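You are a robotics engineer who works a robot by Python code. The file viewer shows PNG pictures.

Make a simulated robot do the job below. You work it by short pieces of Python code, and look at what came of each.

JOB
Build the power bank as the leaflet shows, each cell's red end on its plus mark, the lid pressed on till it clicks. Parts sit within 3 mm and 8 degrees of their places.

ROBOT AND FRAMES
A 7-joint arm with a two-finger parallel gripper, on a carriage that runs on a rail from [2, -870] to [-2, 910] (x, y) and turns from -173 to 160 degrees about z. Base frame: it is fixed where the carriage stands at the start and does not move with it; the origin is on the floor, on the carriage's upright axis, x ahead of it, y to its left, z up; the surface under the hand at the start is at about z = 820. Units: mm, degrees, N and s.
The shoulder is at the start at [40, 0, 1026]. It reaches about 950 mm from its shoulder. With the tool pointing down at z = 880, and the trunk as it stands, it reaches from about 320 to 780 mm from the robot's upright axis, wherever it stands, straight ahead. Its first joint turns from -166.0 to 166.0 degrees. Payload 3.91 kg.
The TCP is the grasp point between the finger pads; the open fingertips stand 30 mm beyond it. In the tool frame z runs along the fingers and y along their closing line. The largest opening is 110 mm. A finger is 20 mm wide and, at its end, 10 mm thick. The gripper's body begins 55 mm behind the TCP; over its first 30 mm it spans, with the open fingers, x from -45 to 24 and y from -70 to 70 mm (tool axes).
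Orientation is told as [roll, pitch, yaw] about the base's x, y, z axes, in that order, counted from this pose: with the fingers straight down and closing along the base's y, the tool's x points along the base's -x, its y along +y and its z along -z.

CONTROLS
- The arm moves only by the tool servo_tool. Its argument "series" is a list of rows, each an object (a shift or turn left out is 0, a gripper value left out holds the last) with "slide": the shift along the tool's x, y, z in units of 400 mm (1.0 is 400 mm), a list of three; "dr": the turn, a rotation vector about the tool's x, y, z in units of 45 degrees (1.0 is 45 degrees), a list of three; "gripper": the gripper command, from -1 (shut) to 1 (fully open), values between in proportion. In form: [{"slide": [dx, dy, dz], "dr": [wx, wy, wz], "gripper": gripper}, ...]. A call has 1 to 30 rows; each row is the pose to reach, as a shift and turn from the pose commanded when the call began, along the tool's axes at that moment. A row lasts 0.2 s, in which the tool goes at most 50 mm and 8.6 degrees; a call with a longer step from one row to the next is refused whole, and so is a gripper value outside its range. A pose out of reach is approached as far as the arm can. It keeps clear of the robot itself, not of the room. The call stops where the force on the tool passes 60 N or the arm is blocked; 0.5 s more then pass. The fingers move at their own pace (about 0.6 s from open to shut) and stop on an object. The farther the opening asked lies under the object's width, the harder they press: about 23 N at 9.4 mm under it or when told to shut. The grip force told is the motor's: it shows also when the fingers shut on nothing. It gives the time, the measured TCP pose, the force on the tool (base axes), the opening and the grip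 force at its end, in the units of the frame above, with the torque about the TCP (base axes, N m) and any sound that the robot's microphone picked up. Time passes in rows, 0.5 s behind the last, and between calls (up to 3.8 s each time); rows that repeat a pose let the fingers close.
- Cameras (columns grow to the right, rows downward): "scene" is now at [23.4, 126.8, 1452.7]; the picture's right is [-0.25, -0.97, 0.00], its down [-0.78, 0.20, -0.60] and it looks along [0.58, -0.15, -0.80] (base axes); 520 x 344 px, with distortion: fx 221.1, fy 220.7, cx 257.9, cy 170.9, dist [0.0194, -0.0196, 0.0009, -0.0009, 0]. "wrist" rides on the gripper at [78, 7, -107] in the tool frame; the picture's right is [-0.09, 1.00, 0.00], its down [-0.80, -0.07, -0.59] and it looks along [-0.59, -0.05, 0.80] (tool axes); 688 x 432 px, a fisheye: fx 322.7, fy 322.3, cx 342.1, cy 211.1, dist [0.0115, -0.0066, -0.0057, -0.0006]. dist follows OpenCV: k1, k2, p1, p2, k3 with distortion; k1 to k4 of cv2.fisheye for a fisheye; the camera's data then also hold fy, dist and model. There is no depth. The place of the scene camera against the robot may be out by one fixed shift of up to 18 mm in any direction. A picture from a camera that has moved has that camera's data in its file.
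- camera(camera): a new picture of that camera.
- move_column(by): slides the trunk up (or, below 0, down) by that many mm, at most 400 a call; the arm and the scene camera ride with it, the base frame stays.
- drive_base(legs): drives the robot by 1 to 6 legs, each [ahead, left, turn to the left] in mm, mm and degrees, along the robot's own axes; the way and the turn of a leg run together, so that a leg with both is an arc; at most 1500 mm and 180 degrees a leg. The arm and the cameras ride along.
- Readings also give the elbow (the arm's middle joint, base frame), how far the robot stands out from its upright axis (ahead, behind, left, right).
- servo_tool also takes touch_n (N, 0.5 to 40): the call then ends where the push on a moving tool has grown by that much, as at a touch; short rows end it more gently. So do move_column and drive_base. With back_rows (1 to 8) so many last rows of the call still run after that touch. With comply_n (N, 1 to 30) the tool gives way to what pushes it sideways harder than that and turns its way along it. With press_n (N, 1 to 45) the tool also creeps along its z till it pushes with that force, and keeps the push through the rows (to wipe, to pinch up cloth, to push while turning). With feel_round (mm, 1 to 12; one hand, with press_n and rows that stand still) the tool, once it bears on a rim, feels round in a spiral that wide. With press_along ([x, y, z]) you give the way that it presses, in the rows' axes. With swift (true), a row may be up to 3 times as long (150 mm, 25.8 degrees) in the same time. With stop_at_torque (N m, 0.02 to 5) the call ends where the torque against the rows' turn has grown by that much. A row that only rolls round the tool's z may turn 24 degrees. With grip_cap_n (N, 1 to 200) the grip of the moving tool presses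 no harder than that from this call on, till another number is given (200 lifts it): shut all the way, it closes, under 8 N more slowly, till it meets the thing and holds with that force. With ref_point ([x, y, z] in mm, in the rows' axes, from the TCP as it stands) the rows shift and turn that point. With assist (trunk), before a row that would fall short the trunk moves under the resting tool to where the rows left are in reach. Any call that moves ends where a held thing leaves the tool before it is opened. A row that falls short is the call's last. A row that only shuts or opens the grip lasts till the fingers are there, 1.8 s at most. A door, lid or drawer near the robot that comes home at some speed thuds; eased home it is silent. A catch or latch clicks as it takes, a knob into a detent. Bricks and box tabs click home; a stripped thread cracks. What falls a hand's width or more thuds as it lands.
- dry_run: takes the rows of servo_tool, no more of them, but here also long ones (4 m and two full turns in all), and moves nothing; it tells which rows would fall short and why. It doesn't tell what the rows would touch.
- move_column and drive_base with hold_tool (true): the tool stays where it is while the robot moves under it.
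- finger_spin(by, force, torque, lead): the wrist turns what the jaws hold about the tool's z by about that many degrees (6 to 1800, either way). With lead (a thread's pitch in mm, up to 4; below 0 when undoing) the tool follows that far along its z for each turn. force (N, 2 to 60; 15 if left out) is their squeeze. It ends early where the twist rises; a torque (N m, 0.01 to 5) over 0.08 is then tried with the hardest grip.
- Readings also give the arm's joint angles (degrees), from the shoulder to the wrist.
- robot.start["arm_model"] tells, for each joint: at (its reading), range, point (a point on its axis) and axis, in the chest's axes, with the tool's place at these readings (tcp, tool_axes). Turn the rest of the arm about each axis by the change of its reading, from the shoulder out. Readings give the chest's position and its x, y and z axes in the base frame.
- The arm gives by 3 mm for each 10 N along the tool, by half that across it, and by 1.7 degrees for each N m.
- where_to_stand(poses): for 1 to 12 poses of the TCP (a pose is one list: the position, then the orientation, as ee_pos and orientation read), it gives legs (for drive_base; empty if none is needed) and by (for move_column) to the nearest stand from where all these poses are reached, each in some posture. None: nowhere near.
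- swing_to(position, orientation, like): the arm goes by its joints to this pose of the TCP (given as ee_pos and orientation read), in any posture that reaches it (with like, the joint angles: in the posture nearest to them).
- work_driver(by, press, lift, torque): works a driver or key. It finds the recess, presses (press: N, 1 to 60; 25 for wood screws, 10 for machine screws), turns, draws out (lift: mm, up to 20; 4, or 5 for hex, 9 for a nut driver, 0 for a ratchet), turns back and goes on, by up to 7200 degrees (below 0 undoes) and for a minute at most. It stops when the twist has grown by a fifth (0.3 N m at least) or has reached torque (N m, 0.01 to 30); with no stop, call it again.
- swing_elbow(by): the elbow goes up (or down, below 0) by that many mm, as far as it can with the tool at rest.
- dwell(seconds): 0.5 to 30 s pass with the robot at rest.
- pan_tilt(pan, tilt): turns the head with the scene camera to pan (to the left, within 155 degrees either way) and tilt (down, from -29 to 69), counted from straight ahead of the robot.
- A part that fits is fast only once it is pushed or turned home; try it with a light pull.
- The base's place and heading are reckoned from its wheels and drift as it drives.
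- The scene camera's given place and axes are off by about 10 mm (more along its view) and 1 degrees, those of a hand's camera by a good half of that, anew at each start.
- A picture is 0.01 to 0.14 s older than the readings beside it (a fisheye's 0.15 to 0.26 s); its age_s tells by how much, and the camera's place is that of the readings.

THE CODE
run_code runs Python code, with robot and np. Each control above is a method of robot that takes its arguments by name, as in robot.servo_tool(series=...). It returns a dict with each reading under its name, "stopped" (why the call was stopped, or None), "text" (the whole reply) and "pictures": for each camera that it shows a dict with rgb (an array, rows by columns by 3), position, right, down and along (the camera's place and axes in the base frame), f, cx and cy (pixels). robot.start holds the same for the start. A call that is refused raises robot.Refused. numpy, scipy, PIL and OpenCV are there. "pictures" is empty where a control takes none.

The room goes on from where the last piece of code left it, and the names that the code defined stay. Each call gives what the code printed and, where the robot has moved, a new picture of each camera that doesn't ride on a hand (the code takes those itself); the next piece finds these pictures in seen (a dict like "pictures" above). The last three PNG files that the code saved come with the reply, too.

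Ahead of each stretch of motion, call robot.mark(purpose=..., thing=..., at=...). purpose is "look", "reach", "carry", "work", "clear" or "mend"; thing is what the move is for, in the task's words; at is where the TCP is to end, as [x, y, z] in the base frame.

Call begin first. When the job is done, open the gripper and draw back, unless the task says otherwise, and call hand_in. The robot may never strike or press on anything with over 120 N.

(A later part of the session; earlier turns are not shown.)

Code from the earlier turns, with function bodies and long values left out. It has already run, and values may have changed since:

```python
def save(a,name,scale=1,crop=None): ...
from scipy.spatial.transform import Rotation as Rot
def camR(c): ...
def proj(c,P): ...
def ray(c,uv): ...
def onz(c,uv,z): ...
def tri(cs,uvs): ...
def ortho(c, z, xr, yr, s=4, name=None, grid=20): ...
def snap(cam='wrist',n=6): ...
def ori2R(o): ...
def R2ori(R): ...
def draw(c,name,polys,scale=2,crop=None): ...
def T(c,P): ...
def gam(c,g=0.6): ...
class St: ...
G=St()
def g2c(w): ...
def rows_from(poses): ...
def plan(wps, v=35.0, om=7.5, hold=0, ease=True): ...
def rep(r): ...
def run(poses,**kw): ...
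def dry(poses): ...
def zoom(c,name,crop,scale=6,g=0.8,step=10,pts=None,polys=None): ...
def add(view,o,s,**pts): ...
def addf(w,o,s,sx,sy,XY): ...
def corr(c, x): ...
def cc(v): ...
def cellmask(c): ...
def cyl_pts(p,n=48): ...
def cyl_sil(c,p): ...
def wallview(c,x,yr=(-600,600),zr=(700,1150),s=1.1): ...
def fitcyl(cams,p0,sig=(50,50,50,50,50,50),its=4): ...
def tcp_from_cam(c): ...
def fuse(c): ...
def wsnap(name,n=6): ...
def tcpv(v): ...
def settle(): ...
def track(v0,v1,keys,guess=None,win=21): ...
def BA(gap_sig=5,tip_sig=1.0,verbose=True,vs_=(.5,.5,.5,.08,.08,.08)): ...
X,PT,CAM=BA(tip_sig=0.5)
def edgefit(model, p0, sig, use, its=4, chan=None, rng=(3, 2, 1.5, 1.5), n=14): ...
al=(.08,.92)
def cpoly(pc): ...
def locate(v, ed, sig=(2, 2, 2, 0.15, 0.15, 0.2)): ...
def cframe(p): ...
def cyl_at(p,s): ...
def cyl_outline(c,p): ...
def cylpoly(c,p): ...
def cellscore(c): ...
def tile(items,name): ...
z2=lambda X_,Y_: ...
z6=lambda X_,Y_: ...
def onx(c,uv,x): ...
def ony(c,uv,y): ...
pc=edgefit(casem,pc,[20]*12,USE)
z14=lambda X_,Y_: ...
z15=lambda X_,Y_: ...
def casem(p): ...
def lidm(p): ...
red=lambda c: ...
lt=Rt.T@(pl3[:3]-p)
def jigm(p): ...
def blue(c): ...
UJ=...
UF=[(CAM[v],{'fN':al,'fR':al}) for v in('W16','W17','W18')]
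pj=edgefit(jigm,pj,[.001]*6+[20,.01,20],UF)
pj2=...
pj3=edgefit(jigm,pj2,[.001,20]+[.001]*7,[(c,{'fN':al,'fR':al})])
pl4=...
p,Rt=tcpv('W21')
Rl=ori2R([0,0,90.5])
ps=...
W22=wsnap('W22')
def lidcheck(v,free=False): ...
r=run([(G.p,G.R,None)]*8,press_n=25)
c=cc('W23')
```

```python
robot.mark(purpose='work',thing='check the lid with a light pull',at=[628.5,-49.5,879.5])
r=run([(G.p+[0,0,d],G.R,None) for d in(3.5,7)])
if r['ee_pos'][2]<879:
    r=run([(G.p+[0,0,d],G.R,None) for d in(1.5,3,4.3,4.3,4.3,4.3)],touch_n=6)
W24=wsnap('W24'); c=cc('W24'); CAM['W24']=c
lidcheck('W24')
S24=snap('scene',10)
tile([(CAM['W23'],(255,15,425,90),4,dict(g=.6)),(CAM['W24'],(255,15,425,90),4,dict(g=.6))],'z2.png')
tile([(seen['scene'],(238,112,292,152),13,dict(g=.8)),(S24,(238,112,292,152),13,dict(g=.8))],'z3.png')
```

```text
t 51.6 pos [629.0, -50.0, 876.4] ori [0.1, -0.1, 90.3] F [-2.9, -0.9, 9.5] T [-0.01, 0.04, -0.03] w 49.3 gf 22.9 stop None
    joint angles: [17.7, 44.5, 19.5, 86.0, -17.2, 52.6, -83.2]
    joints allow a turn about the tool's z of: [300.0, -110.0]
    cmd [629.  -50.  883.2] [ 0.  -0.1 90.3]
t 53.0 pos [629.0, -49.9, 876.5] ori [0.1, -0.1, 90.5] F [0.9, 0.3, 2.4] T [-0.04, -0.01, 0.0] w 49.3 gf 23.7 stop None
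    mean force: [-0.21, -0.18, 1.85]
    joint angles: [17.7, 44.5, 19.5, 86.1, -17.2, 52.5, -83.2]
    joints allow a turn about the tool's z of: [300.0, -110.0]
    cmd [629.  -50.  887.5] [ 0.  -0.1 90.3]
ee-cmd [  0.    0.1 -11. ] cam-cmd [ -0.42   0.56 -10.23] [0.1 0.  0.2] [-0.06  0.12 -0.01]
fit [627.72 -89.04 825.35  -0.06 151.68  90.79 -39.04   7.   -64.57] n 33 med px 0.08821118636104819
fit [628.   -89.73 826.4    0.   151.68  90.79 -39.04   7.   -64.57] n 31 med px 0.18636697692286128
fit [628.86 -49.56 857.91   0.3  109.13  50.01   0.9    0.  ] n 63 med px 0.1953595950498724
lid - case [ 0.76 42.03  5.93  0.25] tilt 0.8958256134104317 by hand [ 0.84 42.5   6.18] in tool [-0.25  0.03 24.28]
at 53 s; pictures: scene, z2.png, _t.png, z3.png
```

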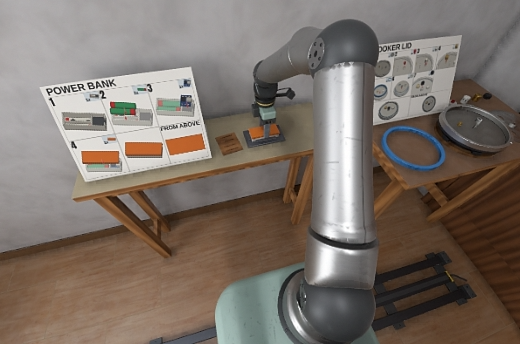

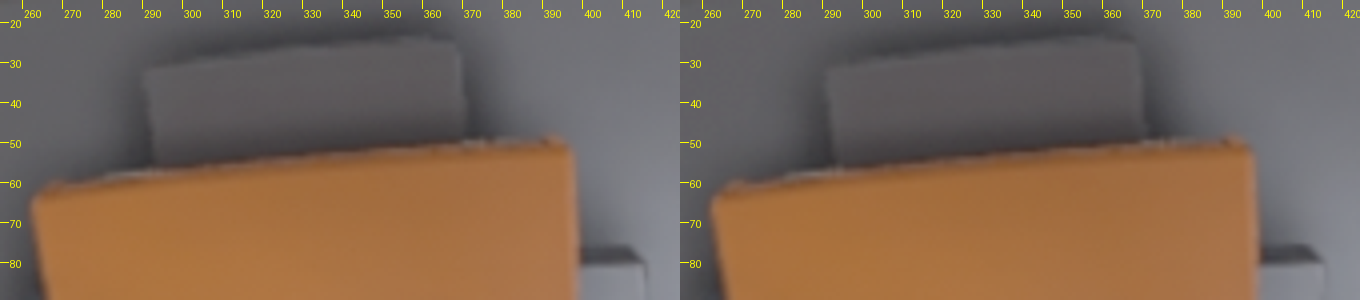

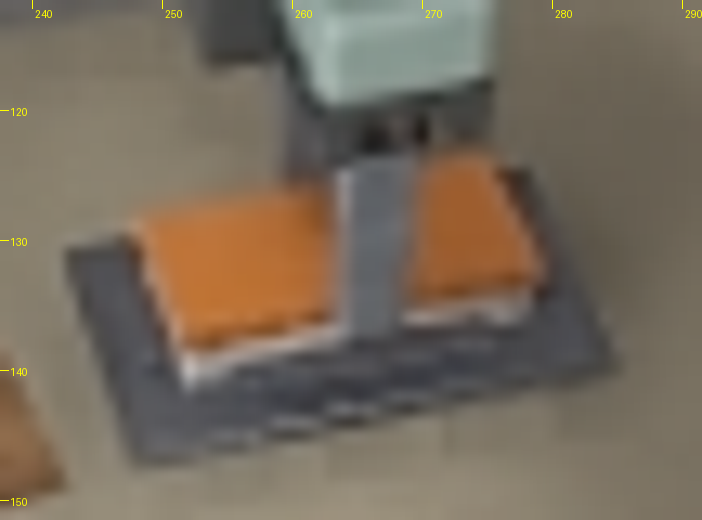

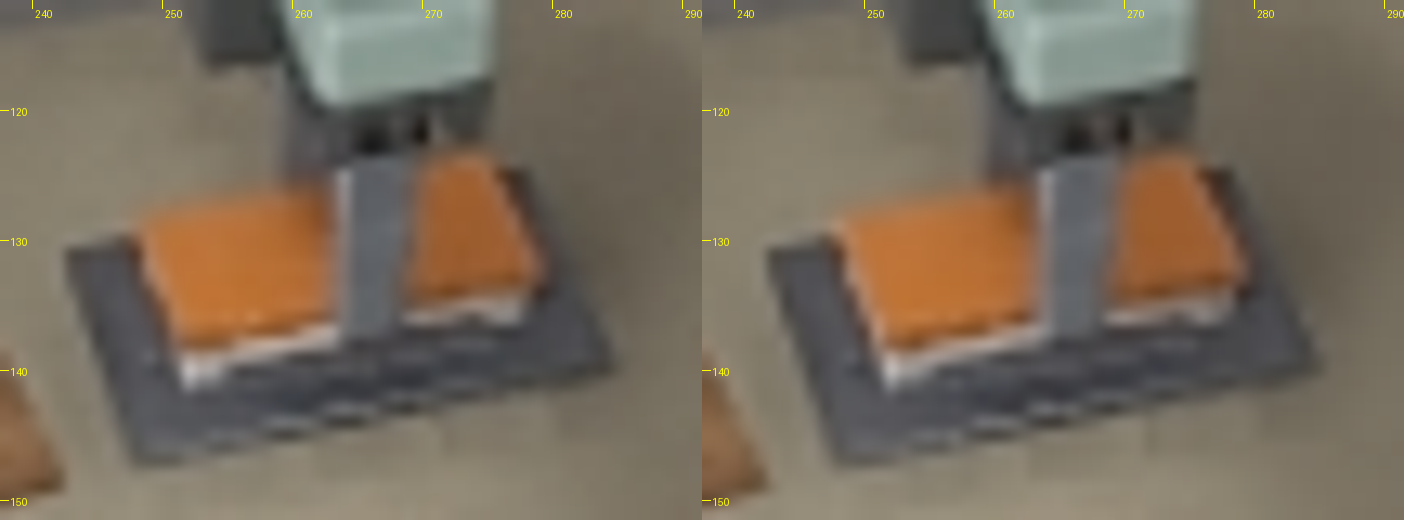

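```python
G.p=np.array([628.8,-49.7,875.7])
r=run([(G.p+[0,0,d],G.R,None) for d in(2,3.8,5,5,5,5,5)],touch_n=7)
G.keep=G.p.copy()
W25=wsnap('W25'); c=cc('W25'); CAM['W25']=c
lidcheck('W25')
S25=snap('scene',10)
a=gam(W24,.55)['rgb'][35:80,255:405];b=gam(W25,.55)['rgb'][35:80,255:405];d=gam(W22,.55)['rgb'][35:80,255:405]
save(np.vstack([a,b,d]),'z2.png',9)
save(np.hstack([S24['rgb'][112:152,238:292],S25['rgb'][112:152,238:292]]),'z3.png',13)
```

```text
t 54.6 pos [627.3, -49.1, 881.8] ori [0.2, -0.1, 90.5] F [-0.5, 0.0, -1.3] T [-0.02, 0.02, 0.01] w 49.3 gf 23.2 stop None
    mean force: [0.6, 0.11, -1.17]
    joint angles: [17.8, 44.1, 19.6, 86.0, -17.0, 53.0, -83.3]
    joints allow a turn about the tool's z of: [300.0, -110.0]
    cmd [628.8 -49.7 880.7] [ 0.  -0.1 90.3]
ee-cmd [-1.5  0.6  1.1] cam-cmd [-0.82  0.03 -0.7 ] [0.2 0.  0.2] [ 0.14  0.08 -0.05]
fit [628.23 -47.21 824.51   0.12 151.68  90.79 -39.04   7.   -64.57] n 71 med px 0.10556262746774599
fit [628.23 -47.22 824.52   0.12 151.68  90.79 -39.04   7.   -64.57] n 71 med px 0.1110535378864354
fit [628.11 -49.4  856.64   0.29 109.13  50.01   1.01   0.  ] n 60 med px 0.1783949593381943
lid - case [-0.21 -0.32  6.53  0.12] tilt 1.0079551628308212 by hand [-0.1   0.28  6.66] in tool [-0.11  0.06 24.16]
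at 55 s; pictures: scene, z2.png, z3.png
```

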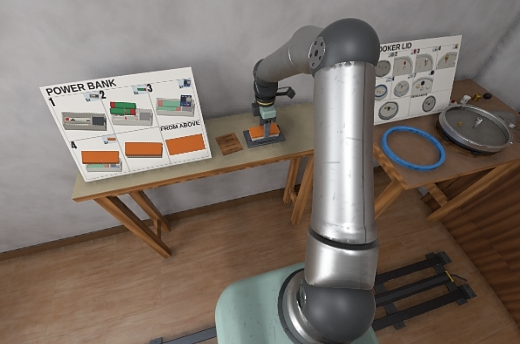

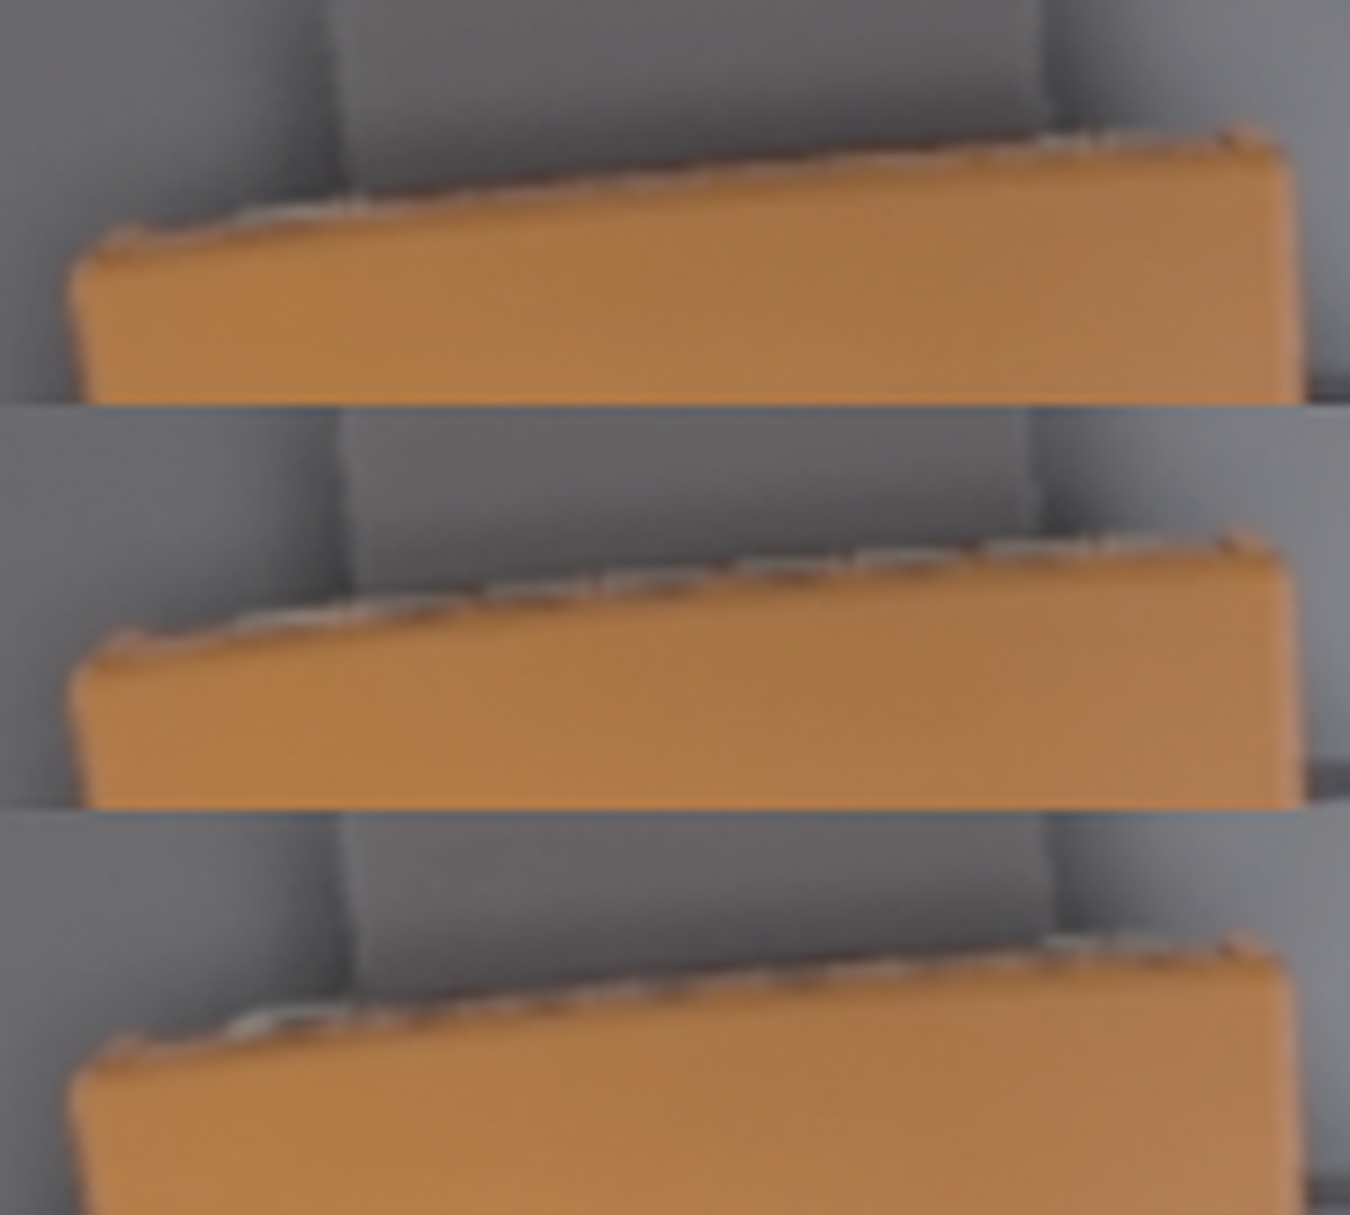

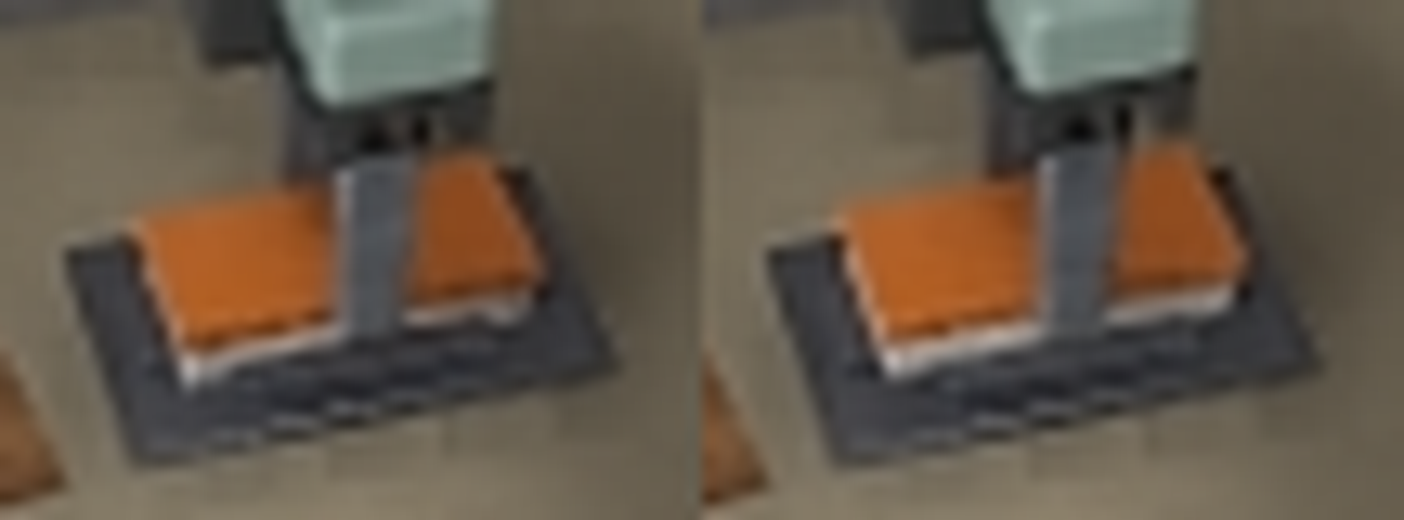

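```python
robot.mark(purpose='carry',thing='power bank back down in its jig',at=[628.5,-49.5,876])
r=run([(G.p+[0,0,-d],G.R,None) for d in(2.2,4,5)])
robot.mark(purpose='clear',thing='power bank',at=[590,-105,985])
p0=G.p.copy()
ps=[(p0,G.R,58),(p0,G.R,72)]; G.w=72
ps+=plan([(p0+[-1,-2,25],[0,0,90],100),([590,-105,985],[0,0,75],110)],v=28,hold=2)
r=run(ps)
W26=wsnap('W26'); c=cc('W26'); CAM['W26']=c
save(gam(W26,0.8)['rgb'],'w1.png',2)
pl5=np.r_[pc[:2],852,0.1,109.13,50.01,0,0]
for i in range(2): pl5=edgefit(lidm,pl5,[20,20,20,20,.01,.01,.01,.01],[(c,{k:al for k in 'NFRL'})],chan=red)
u=proj(c,pl5[:3]).astype(int)
zoom(c,'z.png',(u[0]-70,u[1]-85,u[0]+70,u[1]+65),8,g=0.7)
```

```text
t 55.4 pos [628.3, -48.8, 875.5] ori [0.1, -0.1, 90.5] F [-1.3, -0.2, 1.4] T [0.03, 0.02, -0.02] w 49.3 gf 22.5 stop None
    joint angles: [17.7, 44.5, 19.5, 86.1, -17.2, 52.5, -83.2]
    joints allow a turn about the tool's z of: [300.0, -110.0]
    cmd [628.8 -49.7 875.7] [ 0.  -0.1 90.3]
t 58.0 pos [587.7, -104.1, 983.7] ori [0.0, 0.0, 75.0] F [-0.2, 0.2, 0.8] T [0.03, 0.03, 0.03] w 109.4 gf 0.0 stop None
    mean force: [-0.12, -0.11, -0.03]
    joint angles: [23.6, 31.7, 18.2, 88.9, -10.8, 61.0, -77.7]
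    joints allow a turn about the tool's z of: [300.0, -130.0]
    cmd [ 590. -105.  985.] [ 0.  0. 75.]
ee-cmd [-2.3  0.9 -1.3] cam-cmd [-1.28  0.46 -1.52] [0. 0. 0.] [-0.15  0.01 -0.05]
fit [626.66 -49.71 852.97   0.33 109.13  50.02  -0.    -0.  ] n 64 med px 0.4868640051916249
fit [626.66 -49.71 852.96   0.31 109.13  50.02  -0.    -0.  ] n 64 med px 0.49473306361699165
at 58 s; pictures: scene, w1.png, z.png
```

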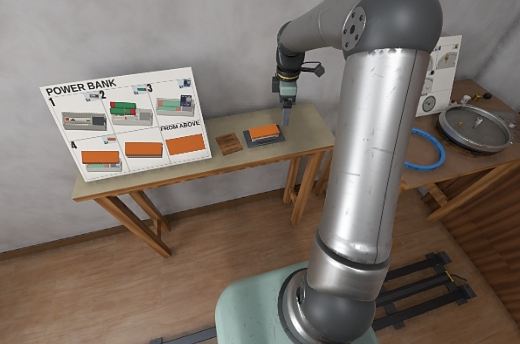

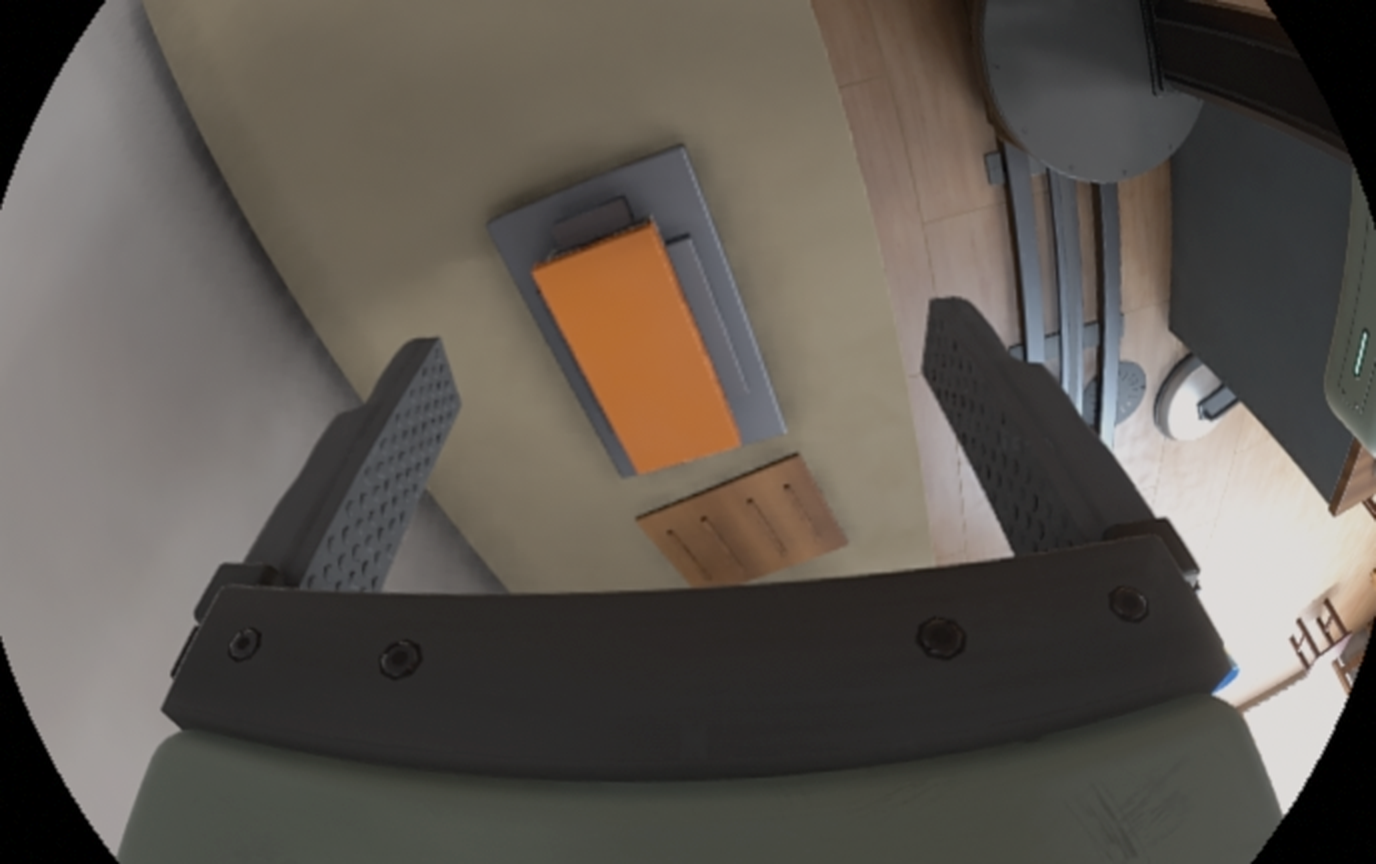

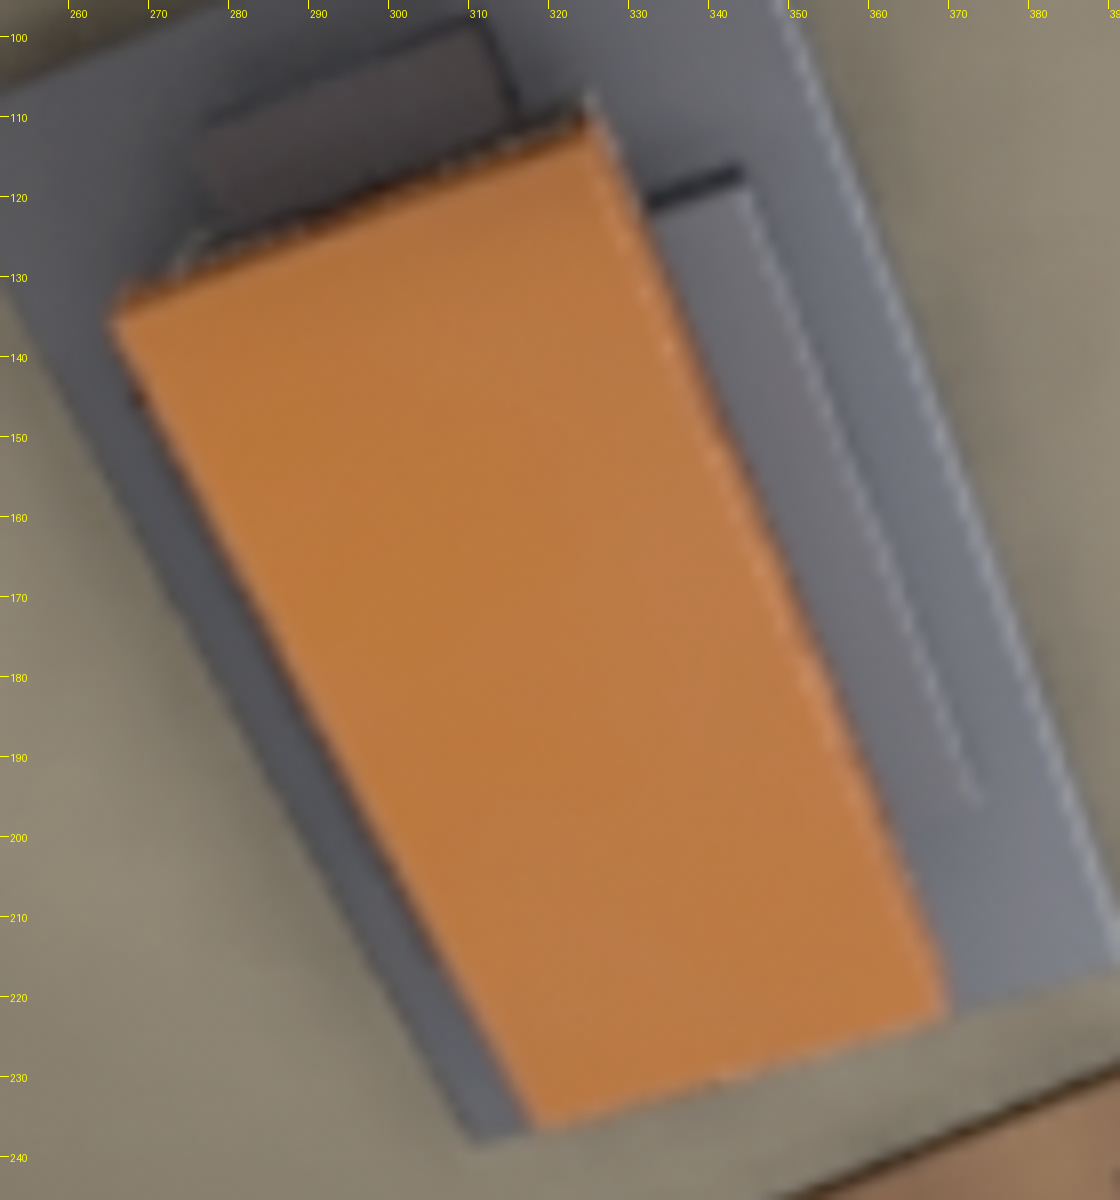

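Request:
hand_in()

```text
Handed in.
```

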